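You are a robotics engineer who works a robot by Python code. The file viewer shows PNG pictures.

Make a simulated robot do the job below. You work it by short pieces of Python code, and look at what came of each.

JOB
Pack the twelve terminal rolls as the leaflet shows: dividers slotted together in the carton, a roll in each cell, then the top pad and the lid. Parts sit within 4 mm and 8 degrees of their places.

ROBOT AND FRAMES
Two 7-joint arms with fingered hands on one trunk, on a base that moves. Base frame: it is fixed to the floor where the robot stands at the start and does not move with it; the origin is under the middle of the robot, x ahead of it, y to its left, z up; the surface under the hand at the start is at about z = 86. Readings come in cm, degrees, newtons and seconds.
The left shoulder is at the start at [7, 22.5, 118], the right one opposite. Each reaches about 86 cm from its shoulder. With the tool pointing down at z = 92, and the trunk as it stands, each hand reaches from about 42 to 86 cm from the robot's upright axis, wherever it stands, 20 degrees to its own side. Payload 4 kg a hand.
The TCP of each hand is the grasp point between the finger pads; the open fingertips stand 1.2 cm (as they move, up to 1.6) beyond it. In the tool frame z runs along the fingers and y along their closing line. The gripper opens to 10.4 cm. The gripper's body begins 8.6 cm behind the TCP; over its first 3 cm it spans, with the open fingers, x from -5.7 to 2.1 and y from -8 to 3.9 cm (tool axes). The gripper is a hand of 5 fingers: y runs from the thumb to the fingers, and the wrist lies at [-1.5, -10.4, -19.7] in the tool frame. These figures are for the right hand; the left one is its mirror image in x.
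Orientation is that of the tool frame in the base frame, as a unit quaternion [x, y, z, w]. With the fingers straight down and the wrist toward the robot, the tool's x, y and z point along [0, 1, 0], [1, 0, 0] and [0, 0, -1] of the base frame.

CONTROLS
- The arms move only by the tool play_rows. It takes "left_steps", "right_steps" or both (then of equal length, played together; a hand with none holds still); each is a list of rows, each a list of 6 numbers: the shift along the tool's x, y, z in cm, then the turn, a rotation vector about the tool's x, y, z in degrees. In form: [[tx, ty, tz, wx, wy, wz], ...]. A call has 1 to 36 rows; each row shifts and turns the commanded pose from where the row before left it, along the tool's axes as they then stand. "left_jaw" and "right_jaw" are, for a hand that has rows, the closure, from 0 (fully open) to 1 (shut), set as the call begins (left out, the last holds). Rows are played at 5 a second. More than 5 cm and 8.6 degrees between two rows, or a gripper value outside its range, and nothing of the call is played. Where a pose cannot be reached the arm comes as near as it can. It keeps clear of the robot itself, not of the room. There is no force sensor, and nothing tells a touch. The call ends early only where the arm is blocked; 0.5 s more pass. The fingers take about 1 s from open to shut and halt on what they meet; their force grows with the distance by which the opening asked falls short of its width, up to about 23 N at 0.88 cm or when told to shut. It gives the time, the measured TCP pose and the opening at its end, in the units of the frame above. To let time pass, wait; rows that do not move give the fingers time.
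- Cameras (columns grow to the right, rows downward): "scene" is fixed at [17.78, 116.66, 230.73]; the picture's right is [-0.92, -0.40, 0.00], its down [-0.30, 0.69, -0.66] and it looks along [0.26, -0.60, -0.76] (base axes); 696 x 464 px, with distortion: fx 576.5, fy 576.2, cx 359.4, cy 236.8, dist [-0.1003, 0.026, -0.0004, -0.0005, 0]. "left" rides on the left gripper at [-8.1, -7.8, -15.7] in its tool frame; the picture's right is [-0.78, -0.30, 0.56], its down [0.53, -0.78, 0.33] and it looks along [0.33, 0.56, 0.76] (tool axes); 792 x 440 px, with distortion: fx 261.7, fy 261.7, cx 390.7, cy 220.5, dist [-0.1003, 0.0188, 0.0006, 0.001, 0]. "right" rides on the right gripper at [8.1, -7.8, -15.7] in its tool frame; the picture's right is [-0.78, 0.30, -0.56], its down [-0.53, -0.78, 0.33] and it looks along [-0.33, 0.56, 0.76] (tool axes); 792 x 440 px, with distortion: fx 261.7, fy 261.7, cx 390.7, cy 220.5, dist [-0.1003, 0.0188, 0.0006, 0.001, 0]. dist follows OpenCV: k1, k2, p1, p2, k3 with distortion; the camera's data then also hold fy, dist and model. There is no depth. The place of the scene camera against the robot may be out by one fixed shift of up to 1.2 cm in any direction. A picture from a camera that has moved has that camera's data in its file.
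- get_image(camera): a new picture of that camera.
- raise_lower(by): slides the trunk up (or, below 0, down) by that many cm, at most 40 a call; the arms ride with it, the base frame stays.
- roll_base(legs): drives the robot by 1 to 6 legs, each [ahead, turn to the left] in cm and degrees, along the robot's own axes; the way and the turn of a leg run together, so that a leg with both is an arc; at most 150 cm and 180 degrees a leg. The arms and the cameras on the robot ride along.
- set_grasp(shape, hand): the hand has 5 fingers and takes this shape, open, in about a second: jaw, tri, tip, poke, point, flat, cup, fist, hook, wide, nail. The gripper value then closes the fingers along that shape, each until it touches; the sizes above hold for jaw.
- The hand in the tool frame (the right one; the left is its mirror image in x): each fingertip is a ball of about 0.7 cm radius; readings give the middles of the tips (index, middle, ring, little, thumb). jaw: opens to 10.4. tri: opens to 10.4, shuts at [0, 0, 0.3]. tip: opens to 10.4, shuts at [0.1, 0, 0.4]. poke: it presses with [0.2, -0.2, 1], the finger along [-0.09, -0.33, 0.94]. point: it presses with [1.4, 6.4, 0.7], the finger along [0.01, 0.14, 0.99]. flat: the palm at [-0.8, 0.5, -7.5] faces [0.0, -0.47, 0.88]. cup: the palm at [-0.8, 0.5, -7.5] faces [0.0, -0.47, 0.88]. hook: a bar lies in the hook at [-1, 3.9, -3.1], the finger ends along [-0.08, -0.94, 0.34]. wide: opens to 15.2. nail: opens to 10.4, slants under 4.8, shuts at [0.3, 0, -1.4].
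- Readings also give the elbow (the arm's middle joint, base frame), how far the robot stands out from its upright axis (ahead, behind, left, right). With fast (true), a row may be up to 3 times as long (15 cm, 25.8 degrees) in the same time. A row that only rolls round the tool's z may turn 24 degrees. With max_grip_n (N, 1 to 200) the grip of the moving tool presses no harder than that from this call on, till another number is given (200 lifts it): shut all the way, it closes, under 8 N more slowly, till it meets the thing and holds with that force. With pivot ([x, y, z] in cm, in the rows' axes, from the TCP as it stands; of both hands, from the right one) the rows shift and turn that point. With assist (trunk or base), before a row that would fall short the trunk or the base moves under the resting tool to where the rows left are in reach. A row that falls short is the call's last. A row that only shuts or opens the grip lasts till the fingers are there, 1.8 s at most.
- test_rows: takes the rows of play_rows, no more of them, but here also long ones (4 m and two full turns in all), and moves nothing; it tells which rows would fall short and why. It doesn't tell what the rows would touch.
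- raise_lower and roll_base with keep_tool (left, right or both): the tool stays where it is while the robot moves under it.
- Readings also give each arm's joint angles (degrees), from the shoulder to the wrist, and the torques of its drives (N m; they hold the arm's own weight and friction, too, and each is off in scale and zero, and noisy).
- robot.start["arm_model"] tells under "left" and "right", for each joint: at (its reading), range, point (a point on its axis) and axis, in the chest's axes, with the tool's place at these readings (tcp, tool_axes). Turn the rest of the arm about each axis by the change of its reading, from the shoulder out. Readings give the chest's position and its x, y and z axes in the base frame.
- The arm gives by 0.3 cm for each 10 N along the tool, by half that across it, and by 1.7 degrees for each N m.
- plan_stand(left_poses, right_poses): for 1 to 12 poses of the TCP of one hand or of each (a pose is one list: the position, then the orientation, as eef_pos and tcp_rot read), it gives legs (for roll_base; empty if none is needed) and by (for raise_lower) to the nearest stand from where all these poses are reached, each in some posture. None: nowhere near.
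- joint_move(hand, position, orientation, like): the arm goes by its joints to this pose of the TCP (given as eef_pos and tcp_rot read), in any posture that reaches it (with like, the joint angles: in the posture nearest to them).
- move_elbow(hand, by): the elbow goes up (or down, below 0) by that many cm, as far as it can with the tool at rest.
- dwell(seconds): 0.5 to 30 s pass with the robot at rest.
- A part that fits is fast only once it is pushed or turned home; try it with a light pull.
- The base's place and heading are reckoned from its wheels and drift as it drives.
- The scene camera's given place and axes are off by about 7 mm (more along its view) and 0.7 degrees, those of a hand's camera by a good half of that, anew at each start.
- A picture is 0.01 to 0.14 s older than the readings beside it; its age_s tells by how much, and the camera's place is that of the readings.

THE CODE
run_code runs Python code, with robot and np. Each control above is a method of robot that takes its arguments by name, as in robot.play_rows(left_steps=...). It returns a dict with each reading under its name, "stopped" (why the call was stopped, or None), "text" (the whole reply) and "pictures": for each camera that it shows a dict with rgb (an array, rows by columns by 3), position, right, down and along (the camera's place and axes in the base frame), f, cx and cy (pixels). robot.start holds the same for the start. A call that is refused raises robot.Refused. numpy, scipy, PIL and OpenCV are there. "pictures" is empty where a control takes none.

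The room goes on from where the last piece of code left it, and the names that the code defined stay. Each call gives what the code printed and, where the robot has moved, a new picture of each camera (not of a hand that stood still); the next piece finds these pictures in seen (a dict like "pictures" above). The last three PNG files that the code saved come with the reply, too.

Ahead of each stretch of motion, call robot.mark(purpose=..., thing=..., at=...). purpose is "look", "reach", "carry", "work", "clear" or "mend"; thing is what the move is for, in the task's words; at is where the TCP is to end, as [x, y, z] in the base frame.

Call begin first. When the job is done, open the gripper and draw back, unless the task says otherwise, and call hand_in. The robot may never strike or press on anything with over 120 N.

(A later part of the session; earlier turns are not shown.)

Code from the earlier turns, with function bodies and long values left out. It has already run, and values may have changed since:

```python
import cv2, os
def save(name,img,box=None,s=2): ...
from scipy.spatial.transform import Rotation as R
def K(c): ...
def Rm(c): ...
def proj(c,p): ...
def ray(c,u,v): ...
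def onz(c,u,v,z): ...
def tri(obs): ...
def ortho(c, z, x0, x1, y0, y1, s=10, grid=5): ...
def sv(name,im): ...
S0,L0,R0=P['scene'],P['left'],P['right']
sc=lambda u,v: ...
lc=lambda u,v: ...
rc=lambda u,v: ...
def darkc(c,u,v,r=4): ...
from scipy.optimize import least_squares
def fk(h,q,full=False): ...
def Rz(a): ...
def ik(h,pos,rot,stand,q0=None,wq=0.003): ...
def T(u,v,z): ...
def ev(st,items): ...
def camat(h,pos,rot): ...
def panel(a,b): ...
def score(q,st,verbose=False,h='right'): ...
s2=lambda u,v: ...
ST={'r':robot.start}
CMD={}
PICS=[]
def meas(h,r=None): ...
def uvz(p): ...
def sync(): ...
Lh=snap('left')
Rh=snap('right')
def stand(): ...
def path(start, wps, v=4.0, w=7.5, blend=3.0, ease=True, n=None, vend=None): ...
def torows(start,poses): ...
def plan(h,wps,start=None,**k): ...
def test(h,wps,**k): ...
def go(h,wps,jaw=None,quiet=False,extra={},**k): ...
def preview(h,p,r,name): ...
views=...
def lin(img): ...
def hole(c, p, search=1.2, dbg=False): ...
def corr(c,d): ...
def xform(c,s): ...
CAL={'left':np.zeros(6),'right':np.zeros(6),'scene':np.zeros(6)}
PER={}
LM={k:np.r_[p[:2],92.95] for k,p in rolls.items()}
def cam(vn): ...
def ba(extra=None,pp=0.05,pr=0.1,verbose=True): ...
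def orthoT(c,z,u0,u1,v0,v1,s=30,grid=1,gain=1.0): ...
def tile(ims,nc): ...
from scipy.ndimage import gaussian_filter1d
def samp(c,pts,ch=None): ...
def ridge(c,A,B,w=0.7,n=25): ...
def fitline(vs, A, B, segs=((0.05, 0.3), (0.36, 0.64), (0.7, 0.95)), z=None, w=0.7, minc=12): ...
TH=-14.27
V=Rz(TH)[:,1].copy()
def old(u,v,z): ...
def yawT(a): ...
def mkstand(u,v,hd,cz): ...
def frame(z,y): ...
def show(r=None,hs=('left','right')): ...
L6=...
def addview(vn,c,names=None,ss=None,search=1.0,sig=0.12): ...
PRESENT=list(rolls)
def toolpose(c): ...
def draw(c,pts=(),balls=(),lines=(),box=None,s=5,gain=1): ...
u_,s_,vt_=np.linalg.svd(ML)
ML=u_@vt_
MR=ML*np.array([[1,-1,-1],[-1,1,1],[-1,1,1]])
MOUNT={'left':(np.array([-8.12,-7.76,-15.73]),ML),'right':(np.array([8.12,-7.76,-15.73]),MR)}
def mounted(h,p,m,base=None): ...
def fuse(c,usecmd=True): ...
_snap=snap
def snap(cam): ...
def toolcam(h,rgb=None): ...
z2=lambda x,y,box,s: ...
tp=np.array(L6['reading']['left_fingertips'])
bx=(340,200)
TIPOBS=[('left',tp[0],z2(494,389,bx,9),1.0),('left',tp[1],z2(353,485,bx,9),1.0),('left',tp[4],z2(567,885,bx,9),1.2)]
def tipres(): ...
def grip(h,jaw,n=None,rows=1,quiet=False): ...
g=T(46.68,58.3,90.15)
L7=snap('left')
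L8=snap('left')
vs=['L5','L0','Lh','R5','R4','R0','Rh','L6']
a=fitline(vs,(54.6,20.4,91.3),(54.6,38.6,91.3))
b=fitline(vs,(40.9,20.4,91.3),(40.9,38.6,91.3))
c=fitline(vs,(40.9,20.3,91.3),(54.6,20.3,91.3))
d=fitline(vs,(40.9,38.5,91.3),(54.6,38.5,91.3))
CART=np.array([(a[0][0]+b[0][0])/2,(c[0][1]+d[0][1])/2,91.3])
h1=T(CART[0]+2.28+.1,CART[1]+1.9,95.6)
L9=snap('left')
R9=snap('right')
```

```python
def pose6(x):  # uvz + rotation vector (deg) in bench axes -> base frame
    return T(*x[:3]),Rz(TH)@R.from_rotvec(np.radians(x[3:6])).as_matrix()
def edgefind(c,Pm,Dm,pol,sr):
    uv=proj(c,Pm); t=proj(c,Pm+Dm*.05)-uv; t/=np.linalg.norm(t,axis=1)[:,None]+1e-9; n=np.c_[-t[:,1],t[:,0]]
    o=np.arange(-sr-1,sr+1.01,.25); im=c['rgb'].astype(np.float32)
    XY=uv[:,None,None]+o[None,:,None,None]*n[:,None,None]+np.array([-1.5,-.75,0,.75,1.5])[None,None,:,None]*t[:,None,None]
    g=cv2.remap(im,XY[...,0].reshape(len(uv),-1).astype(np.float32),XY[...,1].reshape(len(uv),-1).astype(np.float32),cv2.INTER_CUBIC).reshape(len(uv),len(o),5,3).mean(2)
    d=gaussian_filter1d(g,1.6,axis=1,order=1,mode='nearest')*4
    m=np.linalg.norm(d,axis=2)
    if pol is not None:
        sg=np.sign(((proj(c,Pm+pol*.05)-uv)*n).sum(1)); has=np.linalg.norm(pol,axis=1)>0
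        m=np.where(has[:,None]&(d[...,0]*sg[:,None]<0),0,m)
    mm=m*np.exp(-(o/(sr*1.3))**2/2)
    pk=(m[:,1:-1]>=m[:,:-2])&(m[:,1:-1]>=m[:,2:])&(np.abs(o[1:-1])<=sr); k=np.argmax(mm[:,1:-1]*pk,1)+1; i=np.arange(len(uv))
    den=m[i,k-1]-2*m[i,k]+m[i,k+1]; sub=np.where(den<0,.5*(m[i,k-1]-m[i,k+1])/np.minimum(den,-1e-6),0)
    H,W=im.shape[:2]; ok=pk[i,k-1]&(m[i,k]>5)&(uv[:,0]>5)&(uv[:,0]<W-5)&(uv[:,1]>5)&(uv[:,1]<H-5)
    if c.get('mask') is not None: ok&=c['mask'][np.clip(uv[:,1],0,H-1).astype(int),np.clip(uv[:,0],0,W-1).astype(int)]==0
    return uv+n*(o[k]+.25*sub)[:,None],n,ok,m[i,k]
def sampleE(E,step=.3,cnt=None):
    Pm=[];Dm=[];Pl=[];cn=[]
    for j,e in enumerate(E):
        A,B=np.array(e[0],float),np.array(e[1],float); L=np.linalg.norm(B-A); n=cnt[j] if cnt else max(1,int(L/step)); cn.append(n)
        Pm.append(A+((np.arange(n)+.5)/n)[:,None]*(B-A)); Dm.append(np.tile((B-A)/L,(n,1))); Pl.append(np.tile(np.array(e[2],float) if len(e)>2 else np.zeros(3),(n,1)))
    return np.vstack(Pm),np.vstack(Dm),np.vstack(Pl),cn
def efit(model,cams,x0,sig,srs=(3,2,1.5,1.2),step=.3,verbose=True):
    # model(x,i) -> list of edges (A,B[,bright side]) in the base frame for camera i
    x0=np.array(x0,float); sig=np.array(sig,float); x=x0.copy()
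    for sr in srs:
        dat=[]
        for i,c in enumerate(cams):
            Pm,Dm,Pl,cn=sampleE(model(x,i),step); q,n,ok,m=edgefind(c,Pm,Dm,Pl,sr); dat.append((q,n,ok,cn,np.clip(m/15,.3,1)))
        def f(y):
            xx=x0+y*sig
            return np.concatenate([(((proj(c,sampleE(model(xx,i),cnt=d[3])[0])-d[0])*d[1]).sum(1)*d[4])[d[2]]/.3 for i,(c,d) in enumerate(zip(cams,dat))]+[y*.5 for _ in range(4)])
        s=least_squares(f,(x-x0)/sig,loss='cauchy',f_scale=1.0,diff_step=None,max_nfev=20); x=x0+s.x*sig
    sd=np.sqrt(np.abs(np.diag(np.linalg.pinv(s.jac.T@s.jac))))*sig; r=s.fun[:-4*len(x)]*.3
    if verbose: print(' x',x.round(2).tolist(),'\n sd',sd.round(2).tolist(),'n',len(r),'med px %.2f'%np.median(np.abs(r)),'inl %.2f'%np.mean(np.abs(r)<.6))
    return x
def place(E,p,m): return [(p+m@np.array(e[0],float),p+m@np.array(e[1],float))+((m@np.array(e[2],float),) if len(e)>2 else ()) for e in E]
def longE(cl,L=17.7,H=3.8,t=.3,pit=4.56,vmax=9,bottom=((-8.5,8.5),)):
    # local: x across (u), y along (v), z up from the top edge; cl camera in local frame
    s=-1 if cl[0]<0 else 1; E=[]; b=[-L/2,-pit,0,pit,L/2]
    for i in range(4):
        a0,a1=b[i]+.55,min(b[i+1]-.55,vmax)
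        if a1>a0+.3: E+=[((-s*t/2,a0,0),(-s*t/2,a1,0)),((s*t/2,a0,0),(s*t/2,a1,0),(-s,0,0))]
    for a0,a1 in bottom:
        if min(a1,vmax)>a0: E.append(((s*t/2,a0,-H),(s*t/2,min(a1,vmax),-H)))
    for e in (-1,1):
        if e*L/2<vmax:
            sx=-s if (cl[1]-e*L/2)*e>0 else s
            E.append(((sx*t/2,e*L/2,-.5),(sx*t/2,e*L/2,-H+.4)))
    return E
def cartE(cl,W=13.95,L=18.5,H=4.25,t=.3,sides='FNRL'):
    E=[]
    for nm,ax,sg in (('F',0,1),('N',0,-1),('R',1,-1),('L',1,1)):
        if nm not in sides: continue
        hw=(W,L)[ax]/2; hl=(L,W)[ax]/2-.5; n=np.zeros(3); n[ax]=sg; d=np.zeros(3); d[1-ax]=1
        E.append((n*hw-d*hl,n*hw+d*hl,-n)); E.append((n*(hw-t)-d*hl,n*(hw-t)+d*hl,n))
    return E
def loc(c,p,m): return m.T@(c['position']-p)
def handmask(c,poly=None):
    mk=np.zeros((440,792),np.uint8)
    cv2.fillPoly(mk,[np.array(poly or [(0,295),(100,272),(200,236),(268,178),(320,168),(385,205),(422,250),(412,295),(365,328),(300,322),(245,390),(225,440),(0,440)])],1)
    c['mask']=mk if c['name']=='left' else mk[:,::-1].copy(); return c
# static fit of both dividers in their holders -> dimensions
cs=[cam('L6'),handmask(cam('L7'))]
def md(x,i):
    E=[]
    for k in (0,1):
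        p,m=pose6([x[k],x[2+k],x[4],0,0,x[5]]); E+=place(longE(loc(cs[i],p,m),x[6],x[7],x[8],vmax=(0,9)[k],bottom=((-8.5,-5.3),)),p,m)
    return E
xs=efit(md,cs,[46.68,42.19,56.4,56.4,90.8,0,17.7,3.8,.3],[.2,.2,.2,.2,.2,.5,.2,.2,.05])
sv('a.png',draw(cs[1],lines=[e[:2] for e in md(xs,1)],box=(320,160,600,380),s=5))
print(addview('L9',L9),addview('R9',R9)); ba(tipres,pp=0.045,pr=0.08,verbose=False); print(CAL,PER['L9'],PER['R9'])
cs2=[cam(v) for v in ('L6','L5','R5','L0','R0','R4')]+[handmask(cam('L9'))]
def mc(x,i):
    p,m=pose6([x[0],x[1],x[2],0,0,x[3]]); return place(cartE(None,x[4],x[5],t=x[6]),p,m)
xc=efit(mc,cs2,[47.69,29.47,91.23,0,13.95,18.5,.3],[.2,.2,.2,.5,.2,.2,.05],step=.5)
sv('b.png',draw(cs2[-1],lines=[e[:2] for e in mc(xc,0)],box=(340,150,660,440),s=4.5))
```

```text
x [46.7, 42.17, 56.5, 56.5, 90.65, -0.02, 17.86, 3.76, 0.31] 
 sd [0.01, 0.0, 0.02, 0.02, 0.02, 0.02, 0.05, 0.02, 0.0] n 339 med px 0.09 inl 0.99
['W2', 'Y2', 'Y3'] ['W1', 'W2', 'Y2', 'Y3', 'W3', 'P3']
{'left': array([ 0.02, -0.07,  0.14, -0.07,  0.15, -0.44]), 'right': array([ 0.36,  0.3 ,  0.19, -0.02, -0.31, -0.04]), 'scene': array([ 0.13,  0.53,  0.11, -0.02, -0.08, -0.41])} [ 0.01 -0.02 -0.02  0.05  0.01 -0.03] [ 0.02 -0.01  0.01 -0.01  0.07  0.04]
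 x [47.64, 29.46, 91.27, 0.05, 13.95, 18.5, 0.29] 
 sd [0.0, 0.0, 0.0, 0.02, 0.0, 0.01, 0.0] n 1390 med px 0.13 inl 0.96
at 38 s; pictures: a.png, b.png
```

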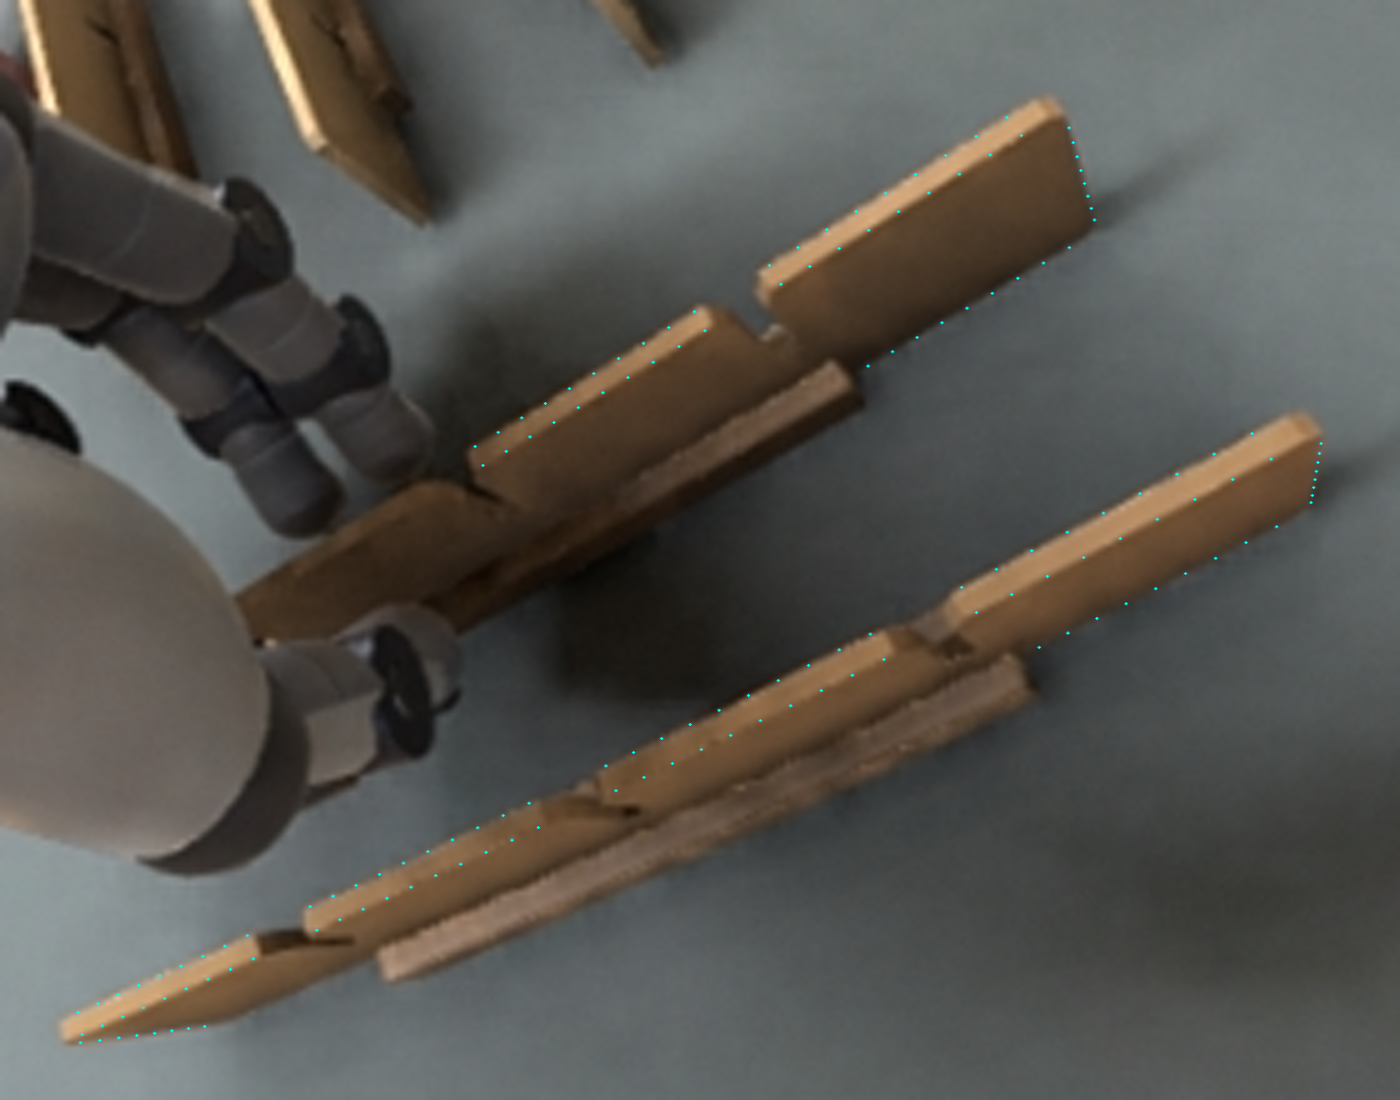

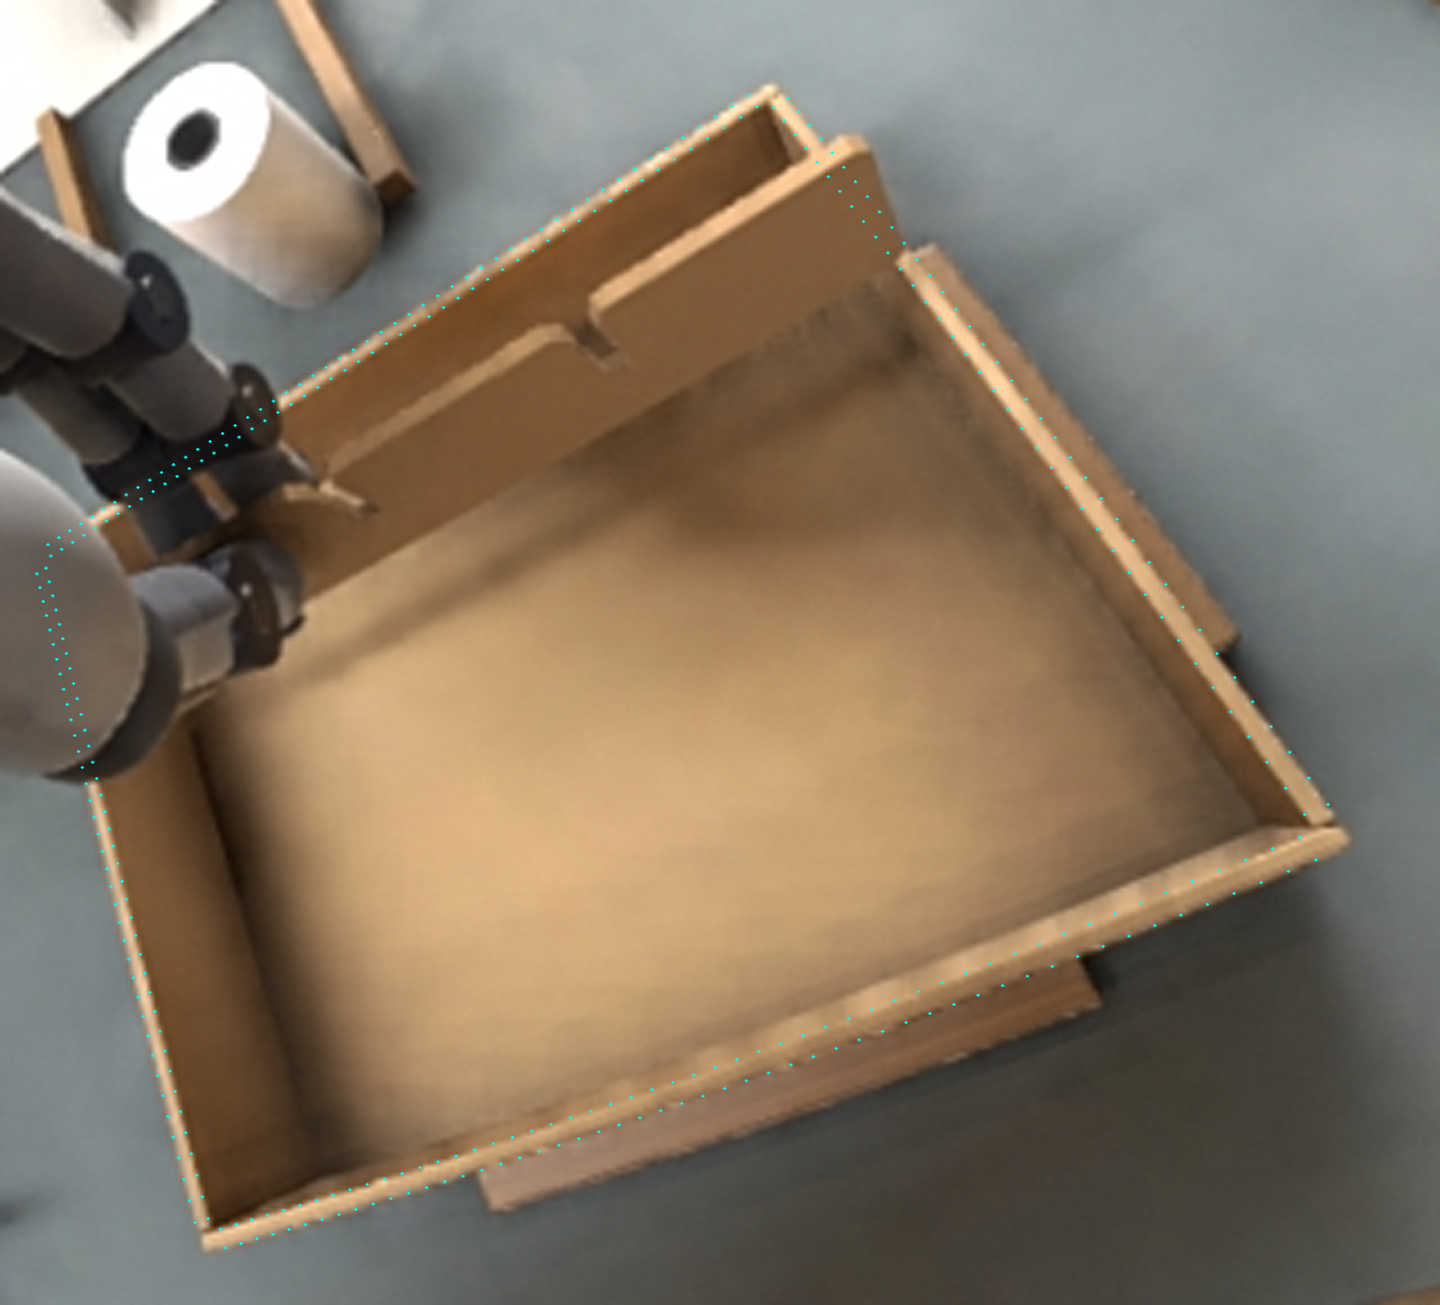

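```python
def to6(p,m): return np.r_[uvz(p),R.from_matrix(Rz(-TH)@m).as_rotvec(degrees=True)]
def carry(x,ca,cb):
    # pose x seen at camera ca, carried rigidly to camera cb
    p,m=pose6(x); A=Rm(cb).T@Rm(ca); return to6(cb['position']+A@(p-ca['position']),A@m)
LL,LH=17.8,3.76
c7=handmask(cam('L7')); c8=handmask(cam('L8')); c9=handmask(cam('L9')); r9=cam('R9')
def fitlong(cs,x0,sig=(.3,.3,.15,1,3,1),vmax=(0,),bottom=((-8.5,0),),**k):
    def md(x,i):
        p,m=pose6(x); return place(longE(loc(cs[i],p,m),LL,LH,.31,vmax=vmax[min(i,len(vmax)-1)],bottom=bottom),p,m)
    x=efit(md,cs,x0,sig,step=.15,**k); return x,[[e[:2] for e in md(x,i)] for i in range(len(cs))]
x7,_=fitlong([c7],[46.7,56.47,90.65,0,0,0],sig=(.3,.3,.02,.1,3,1),bottom=((-8.5,-5.3),))
x8,_=fitlong([c8],x7,sig=(.3,.3,.02,.1,3,1),bottom=((-8.5,-5.3),))
xp=carry(x8,c8,c9); print('pred',xp)
x9,ln=fitlong([c9],xp,sig=(.3,.3,.05,.5,3,1))
x9b,ln2=fitlong([c9,r9],x9,sig=(.3,.3,.1,.5,3,1),srs=(1.5,1.2))
xc9=efit(lambda x,i:place(cartE(None),*pose6([x[0],x[1],x[2],0,0,x[3]])),[c9],xc[:4],[.2,.2,.05,.5])
sv('a.png',draw(c9,lines=ln[0],box=(370,160,570,310),s=7)); sv('b.png',draw(r9,lines=ln2[1],box=(110,140,210,280),s=8))
```

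```text
x [46.69, 56.44, 90.65, 0.02, -0.04, 0.05] 
 sd [0.01, 0.01, 0.02, 0.1, 0.1, 0.08] n 123 med px 0.06 inl 1.00
 x [46.67, 56.45, 90.65, 0.02, -0.07, 0.33] 
 sd [0.01, 0.01, 0.02, 0.1, 0.1, 0.08] n 122 med px 0.04 inl 1.00
pred [50.2  29.46 96.07 -0.18 -0.21  0.33]
 x [50.22, 29.46, 96.05, -1.06, 1.44, -0.28] 
 sd [0.03, 0.02, 0.05, 0.32, 0.13, 0.17] n 154 med px 0.06 inl 1.00
 x [50.05, 29.52, 96.37, -1.26, 0.88, -0.37] 
 sd [0.01, 0.01, 0.02, 0.18, 0.07, 0.08] n 295 med px 0.11 inl 1.00
 x [47.64, 29.47, 91.26, 0.06] 
 sd [0.0, 0.0, 0.01, 0.03] n 282 med px 0.23 inl 0.93
at 38 s; pictures: a.png, b.png
```

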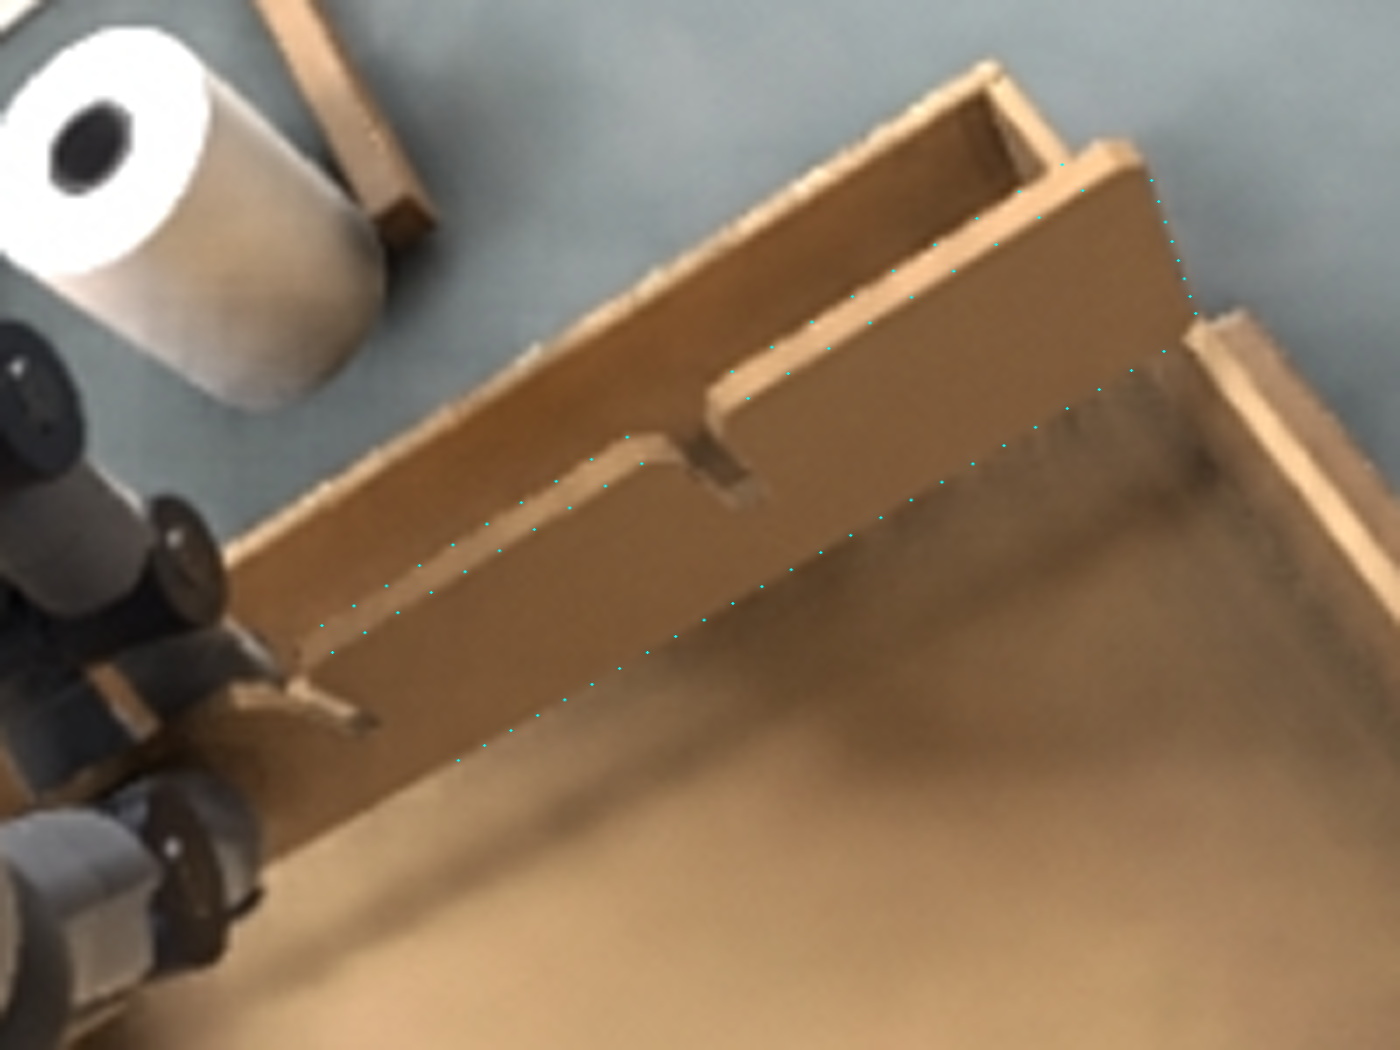

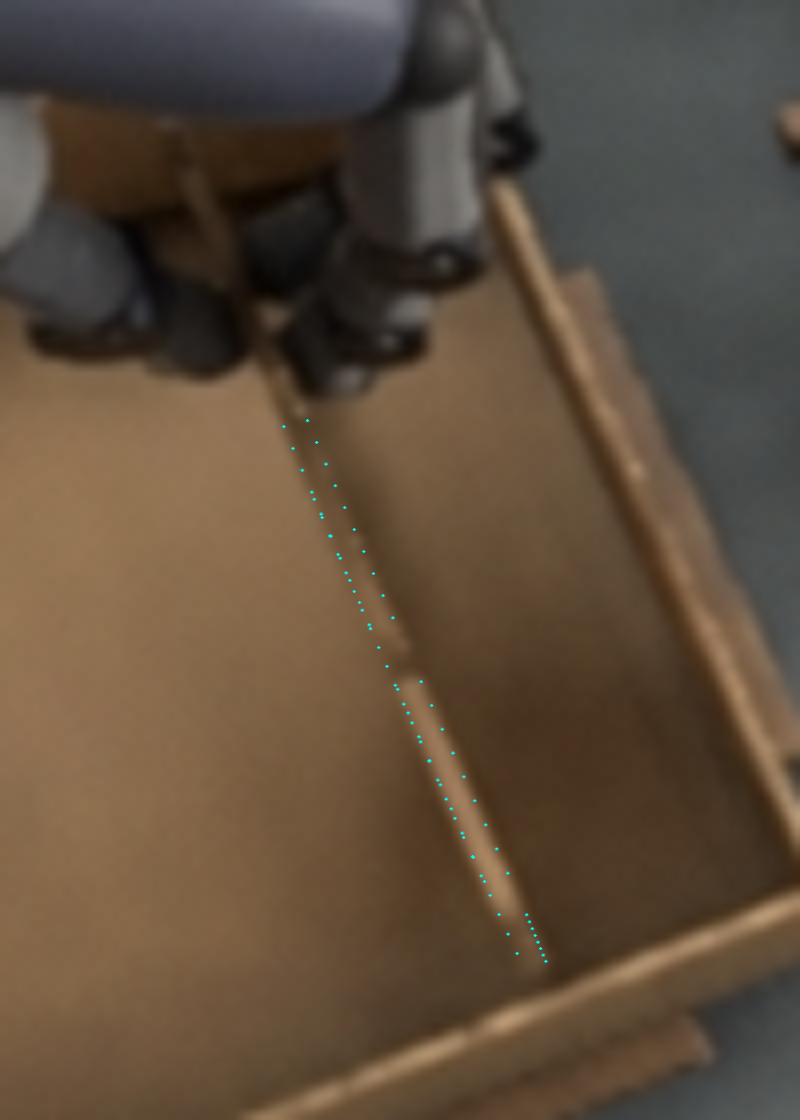

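```python
def plane(c,p,ax,ay,x0,x1,y0,y1,s=100,grid=.5,gain=1.5):
    xs=x0+(np.arange(int((x1-x0)*s))+.5)/s; ys=y1-(np.arange(int((y1-y0)*s))+.5)/s
    X,Y=np.meshgrid(xs,ys); uv=proj(c,p+np.outer(X.ravel(),ax)+np.outer(Y.ravel(),ay)).astype(np.float32).reshape(X.shape+(2,))
    im=cv2.remap(c['rgb'],uv[...,0],uv[...,1],cv2.INTER_CUBIC); im=(255*(im/255.)**(1/gain)).astype(np.uint8)
    for x in np.arange(np.ceil(x0/grid)*grid,x1,grid):
        q=int(round((x-x0)*s-.5))
        if abs(x-round(x))<1e-6: cv2.putText(im,'%g'%x,(q-5,12),0,0.4,(255,0,0),1)
        for y in np.arange(np.ceil(y0/grid)*grid,y1,grid):
            r=int(round((y1-y)*s-.5)); im[max(r-1,0):r+1,max(q-1,0):q+1]=(0,255,255)
    return im
ims=[]
for c,x in ((c7,x7),(c8,x8),(c9,xp)):
    p,m=pose6(x); ims.append(plane(c,p-m[:,0]*.155,-m[:,1],m[:,2],-2,9.6,-4.3,.8,s=100))
sv('a.png',tile(ims,1))
```

```text
at 38 s; pictures: a.png
```

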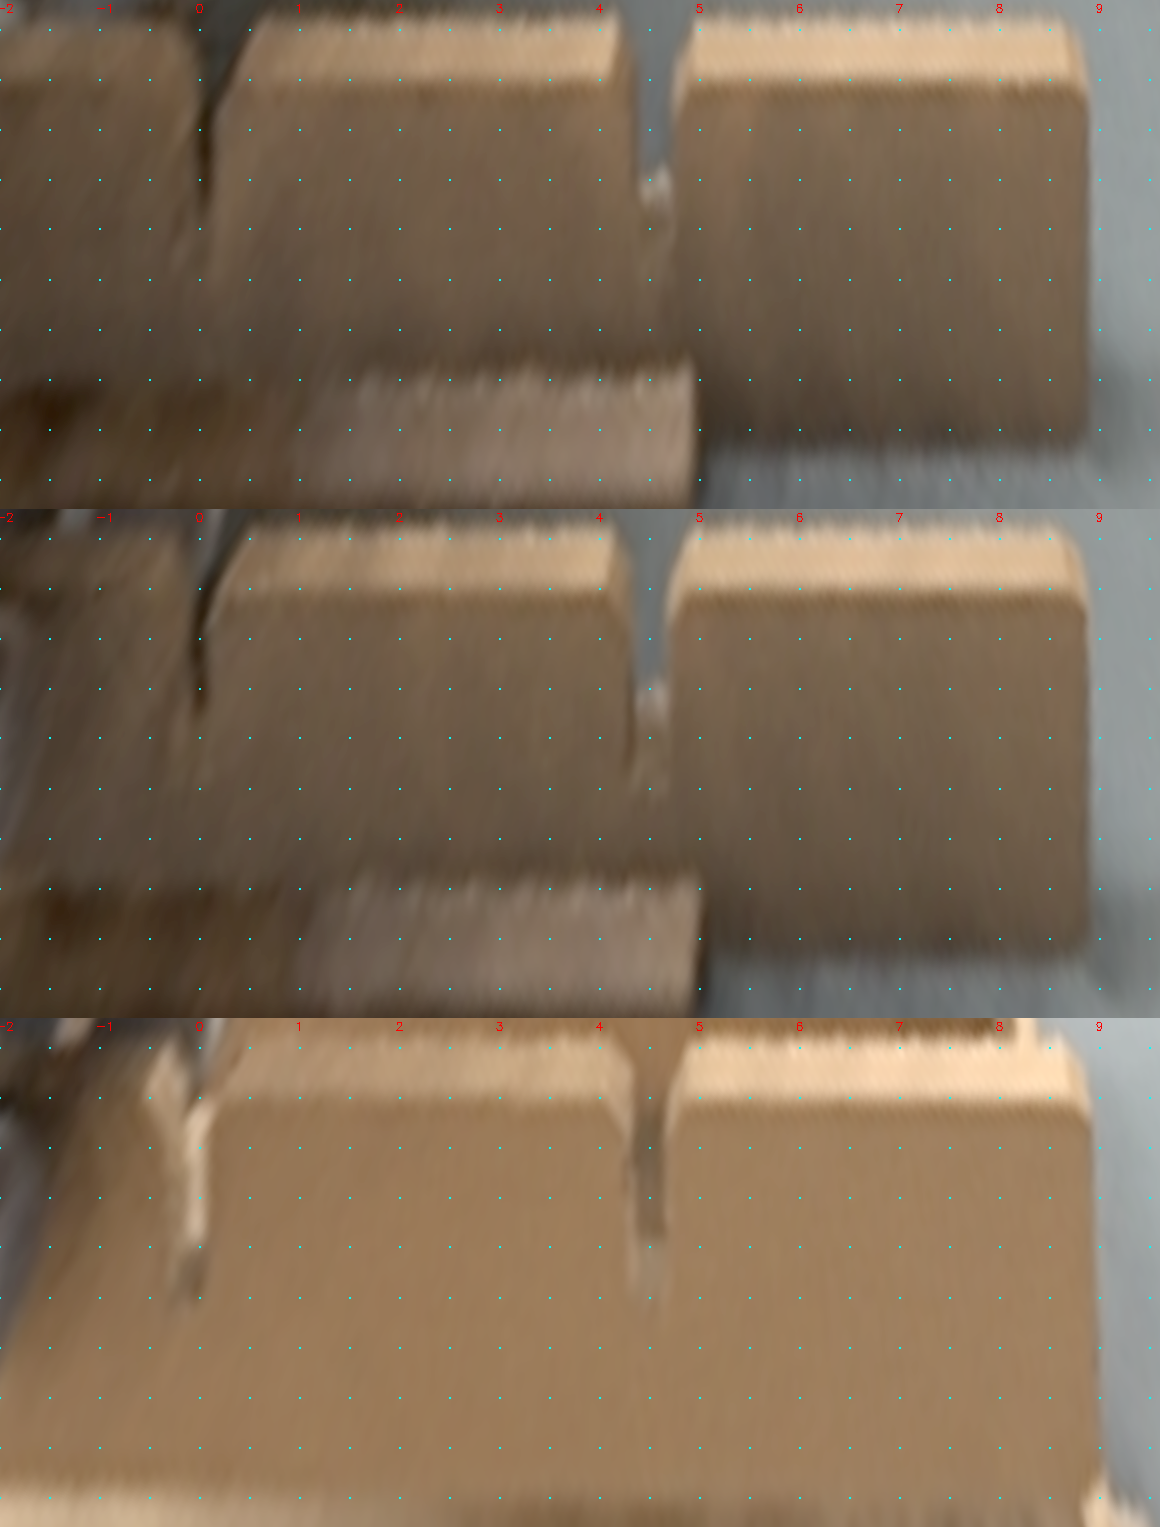

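```python
def cmdfor(h,xnow,xdes,base=None):
    p,m=pose6(xnow); q,n=pose6(xdes); A=n@m.T; cp,cm=base or CMD[h]
    return q+A@(cp-p),A@cm
CART=np.array([47.64,29.47,91.27]); CYAW=0.05; PIT=4.56
xn=np.array([50.10,29.50,96.27,-1.15,1.15,-0.33]); xd=np.array([CART[0]+PIT/2,CART[1],91.27+LH+.15,0,0,CYAW])
go('left',[cmdfor('left',xn,xd)],v=1)
def refine(c,names=None,carton='FNRL',mask=True,extraE=None,verbose=True):
    # calibrated camera, its pose trimmed against roll holes and the carton's rim
    c0=corr(c,CAL[c['name']])
    if mask: handmask(c0,None if mask is True else mask)
    ob=[(k,hole(c0,LM[k],search=.6)) for k in (names if names is not None else PRESENT)]; ob=[o for o in ob if o[1] is not None]
    E=place(cartE(None,t=.27 if c['name']=='left' else .3,sides=carton),*pose6(np.r_[CART,0,0,CYAW]))+(extraE or [])
    d=np.zeros(6); sg=np.array([.06]*3+[.1]*3)
    for sr in (2.5,1.5):
        if E:
            Pm,Dm,Pl,cn=sampleE(E,.4); q,n,ok,m=edgefind(corr(c0,d),Pm,Dm,Pl,sr)
        def f(y):
            cc=corr(c0,y*sg); r=[y/2]*4
            if E: r.append(((proj(cc,Pm)-q)*n).sum(1)[ok]/.6)
            for k,o in ob: r+=[(proj(cc,LM[k])[0]-o)/.3]*3
            return np.concatenate(r)
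        s=least_squares(f,d/sg,loss='cauchy'); d=s.x*sg
    cc=corr(c0,d)
    if verbose: print(c['name'],'trim',d,'holes',[(k,round(float(np.linalg.norm(proj(cc,LM[k])[0]-o)),1)) for k,o in ob],'edge',(ok.sum(),np.median(np.abs(((proj(cc,Pm)-q)*n).sum(1)[ok])).round(2)) if E else None)
    return cc
cl=refine(snap('left')); cr=refine(snap('right'),carton='FNR')
x,ln=fitlong([cl],xd,sig=(.3,.3,.03,.5,3,.3))
x2,ln2=fitlong([cl,cr],xd,sig=(.3,.3,.1,.5,3,1),srs=(1.5,1.2))
sv('a.png',draw(cl,lines=ln[0],box=(440,150,580,270),s=9))
```

```text
t 38.7 stopped None base [9.15, 16.99, -15.0] chest [9.26, 17.15, 133.2]
  left uvz [49.82 31.44 94.53] err [-0.08  0.08 -0.02] [-0.23 -0.29 -0.17] w 0.11 q [ 35.  41. -68. 123.  11. -84.  72.] elb [ 28.  62. 112.]
   tips [[-0.89, 0.62, 0.34], [0.86, 0.52, 0.43], [2.49, -0.46, -6.54], [3.74, -0.51, -7.1], [-0.07, -0.84, 0.16]]
left trim [ 0.05  0.02 -0.05 -0.04  0.04  0.05] holes [('W2', 0.2), ('Y2', 0.1), ('Y3', 0.2)] edge (np.int64(229), np.float64(0.13))
right trim [-0.03 -0.05 -0.   -0.06  0.12  0.04] holes [('W1', 0.1), ('Y1', 0.1), ('W2', 0.1), ('Y2', 0.1), ('Y3', 0.0), ('W3', 0.1), ('P3', 0.1)] edge (np.int64(232), np.float64(0.19))
 x [49.77, 29.47, 95.18, -0.02, -0.04, -0.06] 
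 sd [0.02, 0.02, 0.03, 0.26, 0.11, 0.14] n 149 med px 0.06 inl 0.95
 x [49.84, 29.38, 95.12, 0.1, -0.03, 1.31] 
 sd [0.02, 0.01, 0.03, 0.29, 0.43, 0.2] n 176 med px 0.29 inl 0.71
at 39 s; pictures: scene, left, a.png
```

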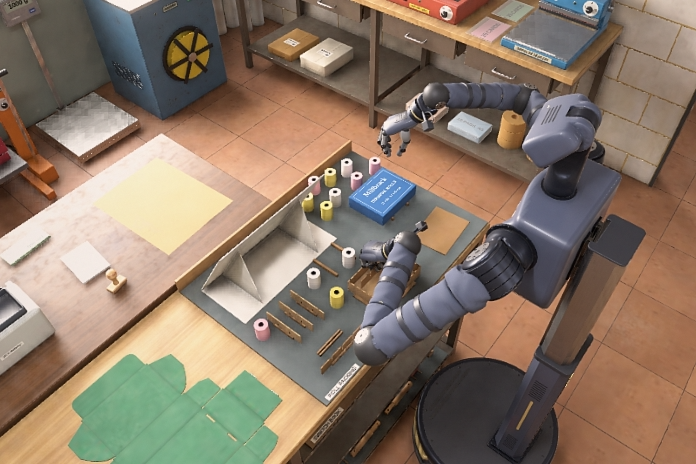

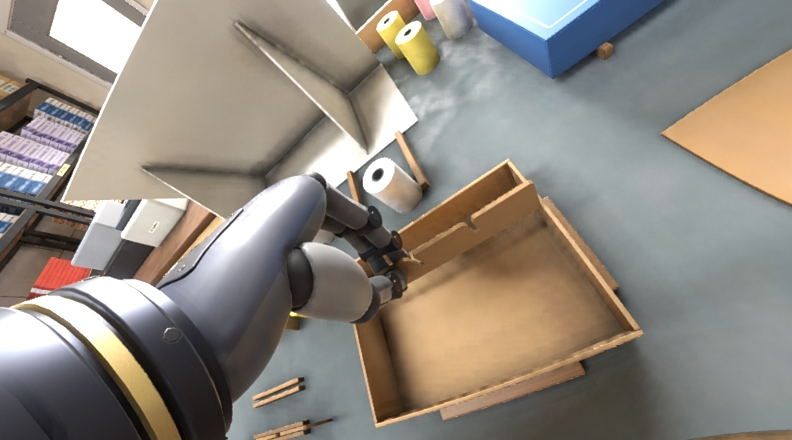

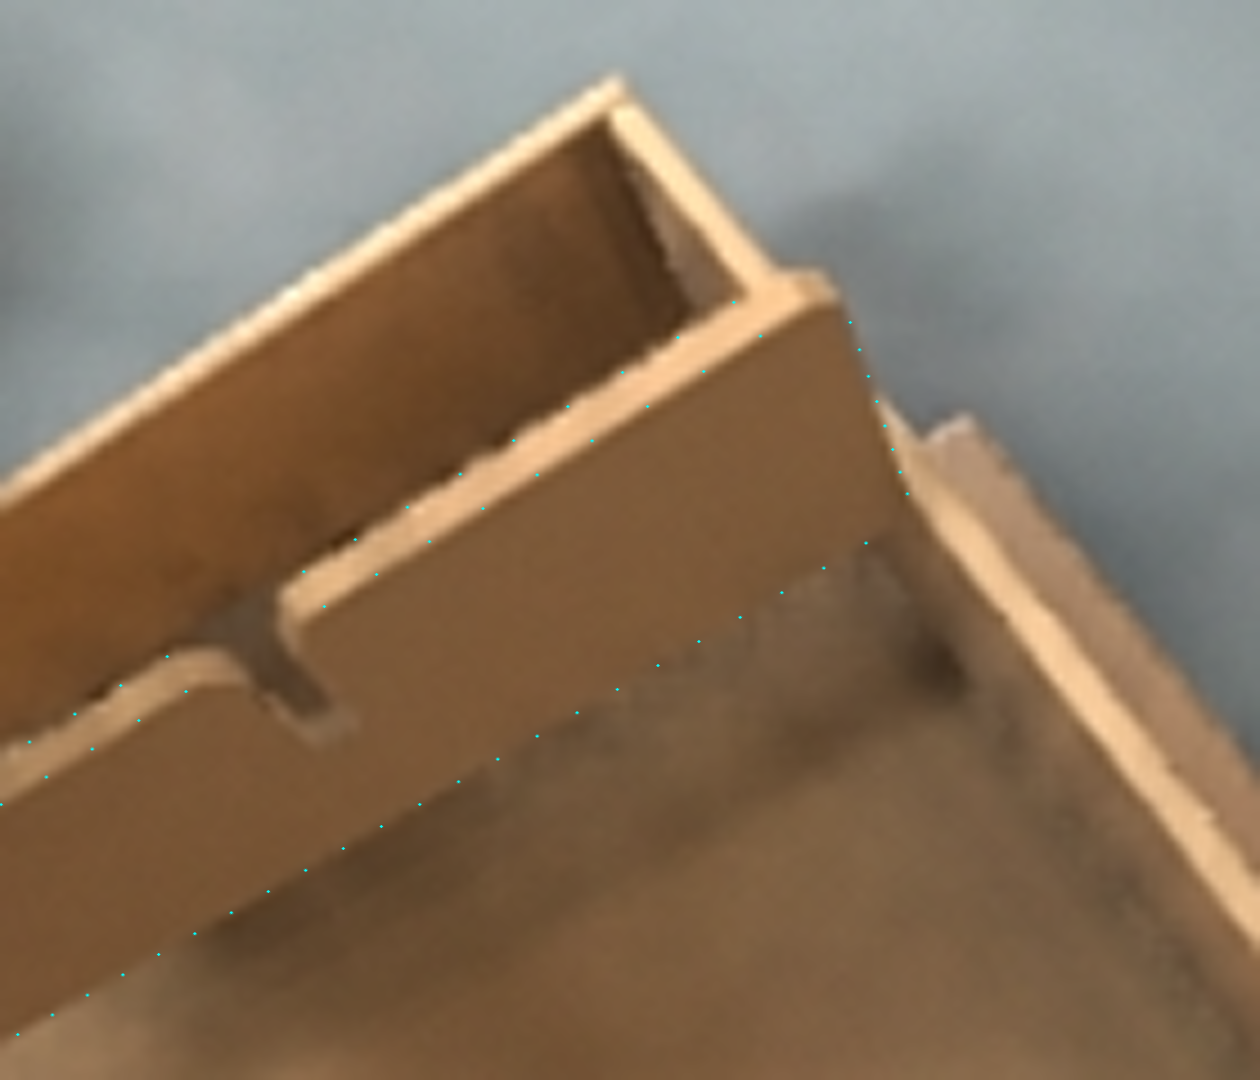

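```python
def shift(h,du=0,dv=0,dz=0,rot=(0,0,0),base=None):
    p,m=base or CMD[h]; return p+T(du,dv,dz),Rz(TH)@R.from_rotvec(np.radians(rot)).as_matrix()@Rz(-TH)@m
go('left',[shift('left',.1,0,-.9)+(.5,),shift('left',.1,0,-3.8)+(1.0,)],blend=0)
cl=refine(snap('left')); cr=refine(snap('right'),carton='FNR')
x,ln=fitlong([cl],[49.9,29.47,91.38,0,0,0],sig=(.3,.3,.03,.5,3,.3))
def seeL(x,cr):
    p,m=pose6(x); return fitline([cr],uvz(p+m@[0,-8.6,0]),uvz(p+m@[0,8.6,0]),segs=((0,.2),(.26,.45),(.8,.98)),z=x[2],w=.4,minc=6)
try: seeL(x,cr)
except Exception as e: print(e)
sv('a.png',draw(cl,lines=ln[0],box=(370,140,590,310),s=6)); sv('b.png',orthoT(cr,91.3,39,56,19,40,50,1,1.4))
```

```text
t 40.3 stopped None base [9.15, 16.99, -15.0] chest [9.25, 17.12, 133.05]
  left uvz [50.14 31.31 91.07] err [ 0.15 -0.05  0.32] [-0.21 -0.45 -0.18] w 0.18 q [ 33.  41. -70. 118.   7. -79.  74.] elb [ 27.  61. 111.]
   tips [[-0.87, 0.69, 0.44], [0.87, 0.59, 0.24], [2.51, -0.43, -6.64], [3.74, -0.51, -7.1], [-0.07, -0.84, 0.16]]
left trim [-0.05  0.08 -0.11 -0.01 -0.02  0.  ] holes [('W2', 0.7), ('Y2', 0.3)] edge (np.int64(221), np.float64(0.12))
right trim [-0.02 -0.18 -0.16 -0.15  0.06  0.03] holes [('W1', 0.2), ('Y1', 0.4), ('W2', 0.3), ('Y2', 0.1), ('Y3', 0.1), ('W3', 0.1), ('P3', 0.1)] edge (np.int64(210), np.float64(0.27))
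 x [50.08, 29.45, 91.38, -1.04, 4.92, 0.48] 
 sd [0.02, 0.03, 0.03, 0.54, 0.19, 0.32] n 113 med px 0.08 inl 0.98
  mid [49.96 29.45 91.23] ang 89.47 :-0.00 :0.00
at 40 s; pictures: scene, left, a.png, b.png
```

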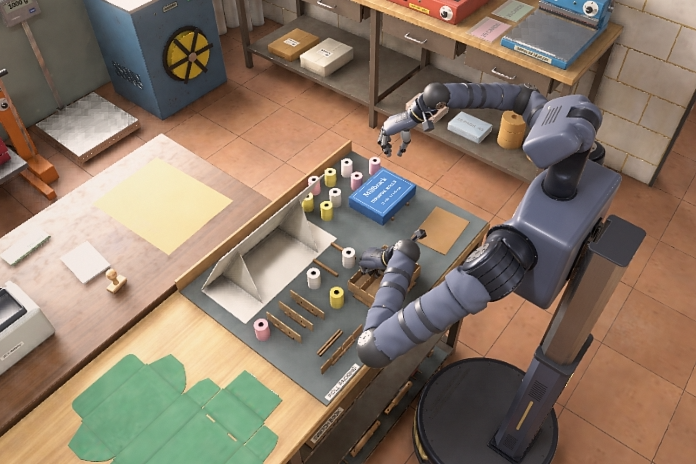

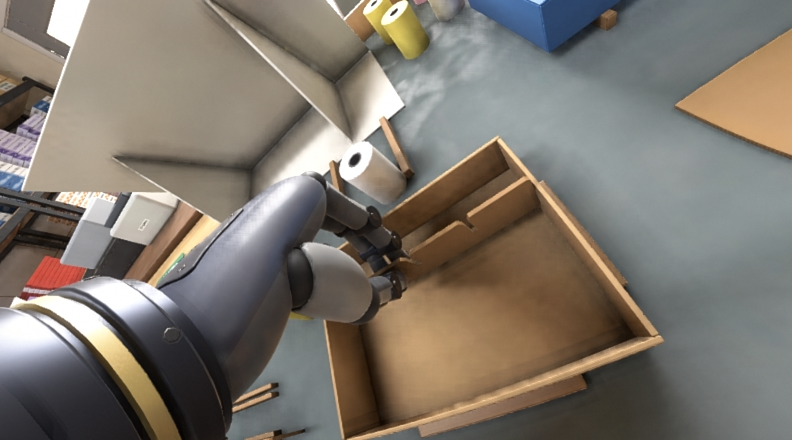

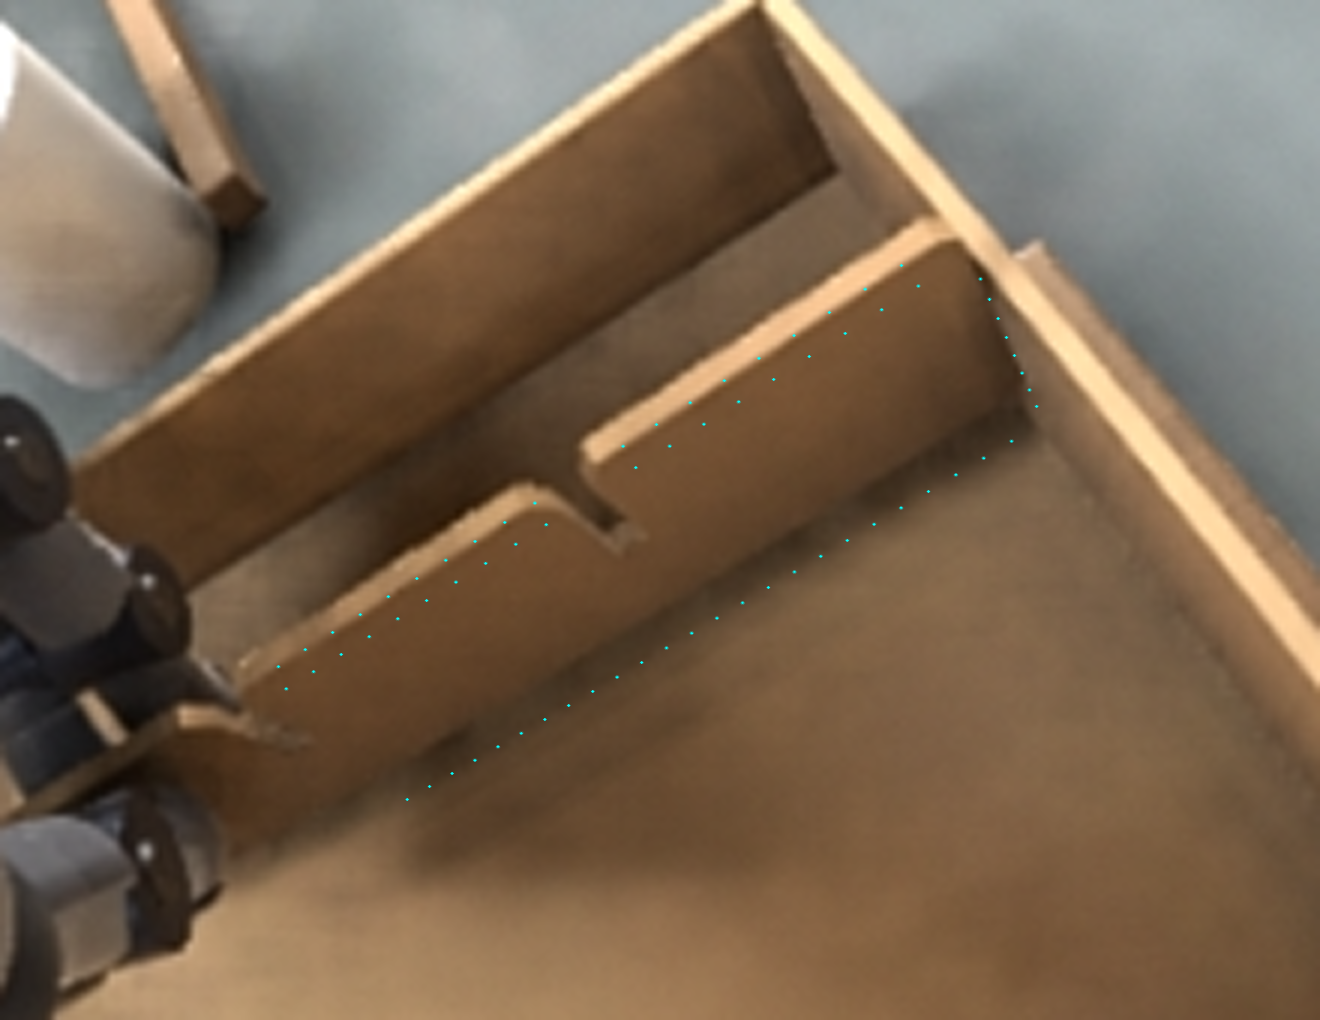

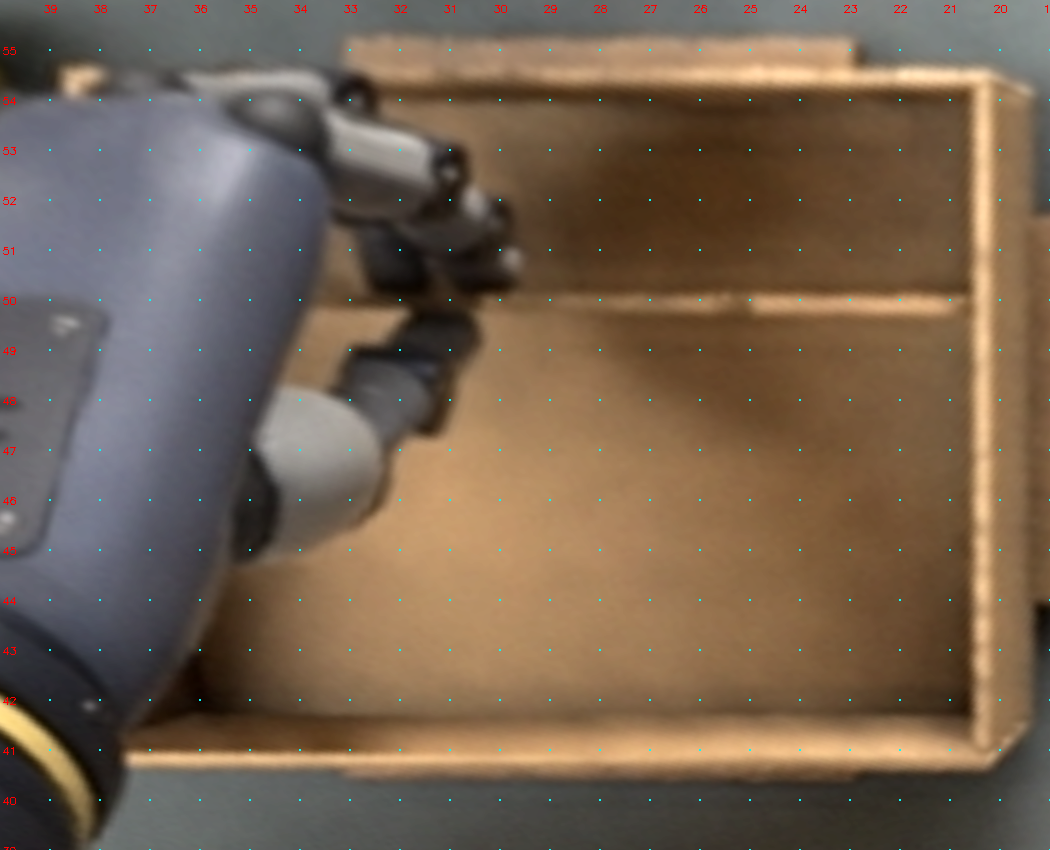

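```python
x,ln=fitlong([cl],[49.95,29.47,92.15,0,0,0],sig=(.02,.3,.3,1,3,.3),srs=(2,1.5,1.2))
print([ (c['id'],c['reading']['left_joint torques']) for c in PICS[-8:] if c['name']=='left'])
def floorE(x,i):
    p,m=pose6(np.r_[CART,0,0,CYAW]); return place([((6.72,-8.5,x[0]),(6.72,0,x[0]))],p,m)
efit(floorE,[cl],[-3.9],[.5])
sv('a.png',draw(cl,lines=ln[0],box=(320,130,670,440),s=4,gain=1.5)); sv('b.png',draw(cam('L6'),box=(550,0,792,260),s=5,gain=1.3))
sv('c.png',draw(snap('scene'),box=(335,225,435,320),s=10))
```

```text
x [49.96, 29.49, 92.14, -1.42, 0.54, 0.25] 
 sd [0.02, 0.03, 0.04, 0.43, 0.13, 0.23] n 148 med px 0.08 inl 0.97
[(17, [5.69, 10.55, 5.81, 1.83, -0.39, -0.02, 0.02]), (18, [5.4, 9.62, 5.09, 1.34, -0.32, 0.06, -0.01]), (19, [10.21, 2.11, 5.02, 3.46, -0.68, 0.12, -0.03]), (21, [9.9, 1.82, 5.1, 3.87, -0.68, 0.06, 0.0]), (23, [7.13, 1.5, 2.54, 2.78, -0.02, 0.11, 0.03])]
 x [-3.99] 
 sd [0.01] n 25 med px 0.06 inl 1.00
at 40 s; pictures: a.png, b.png, c.png
```

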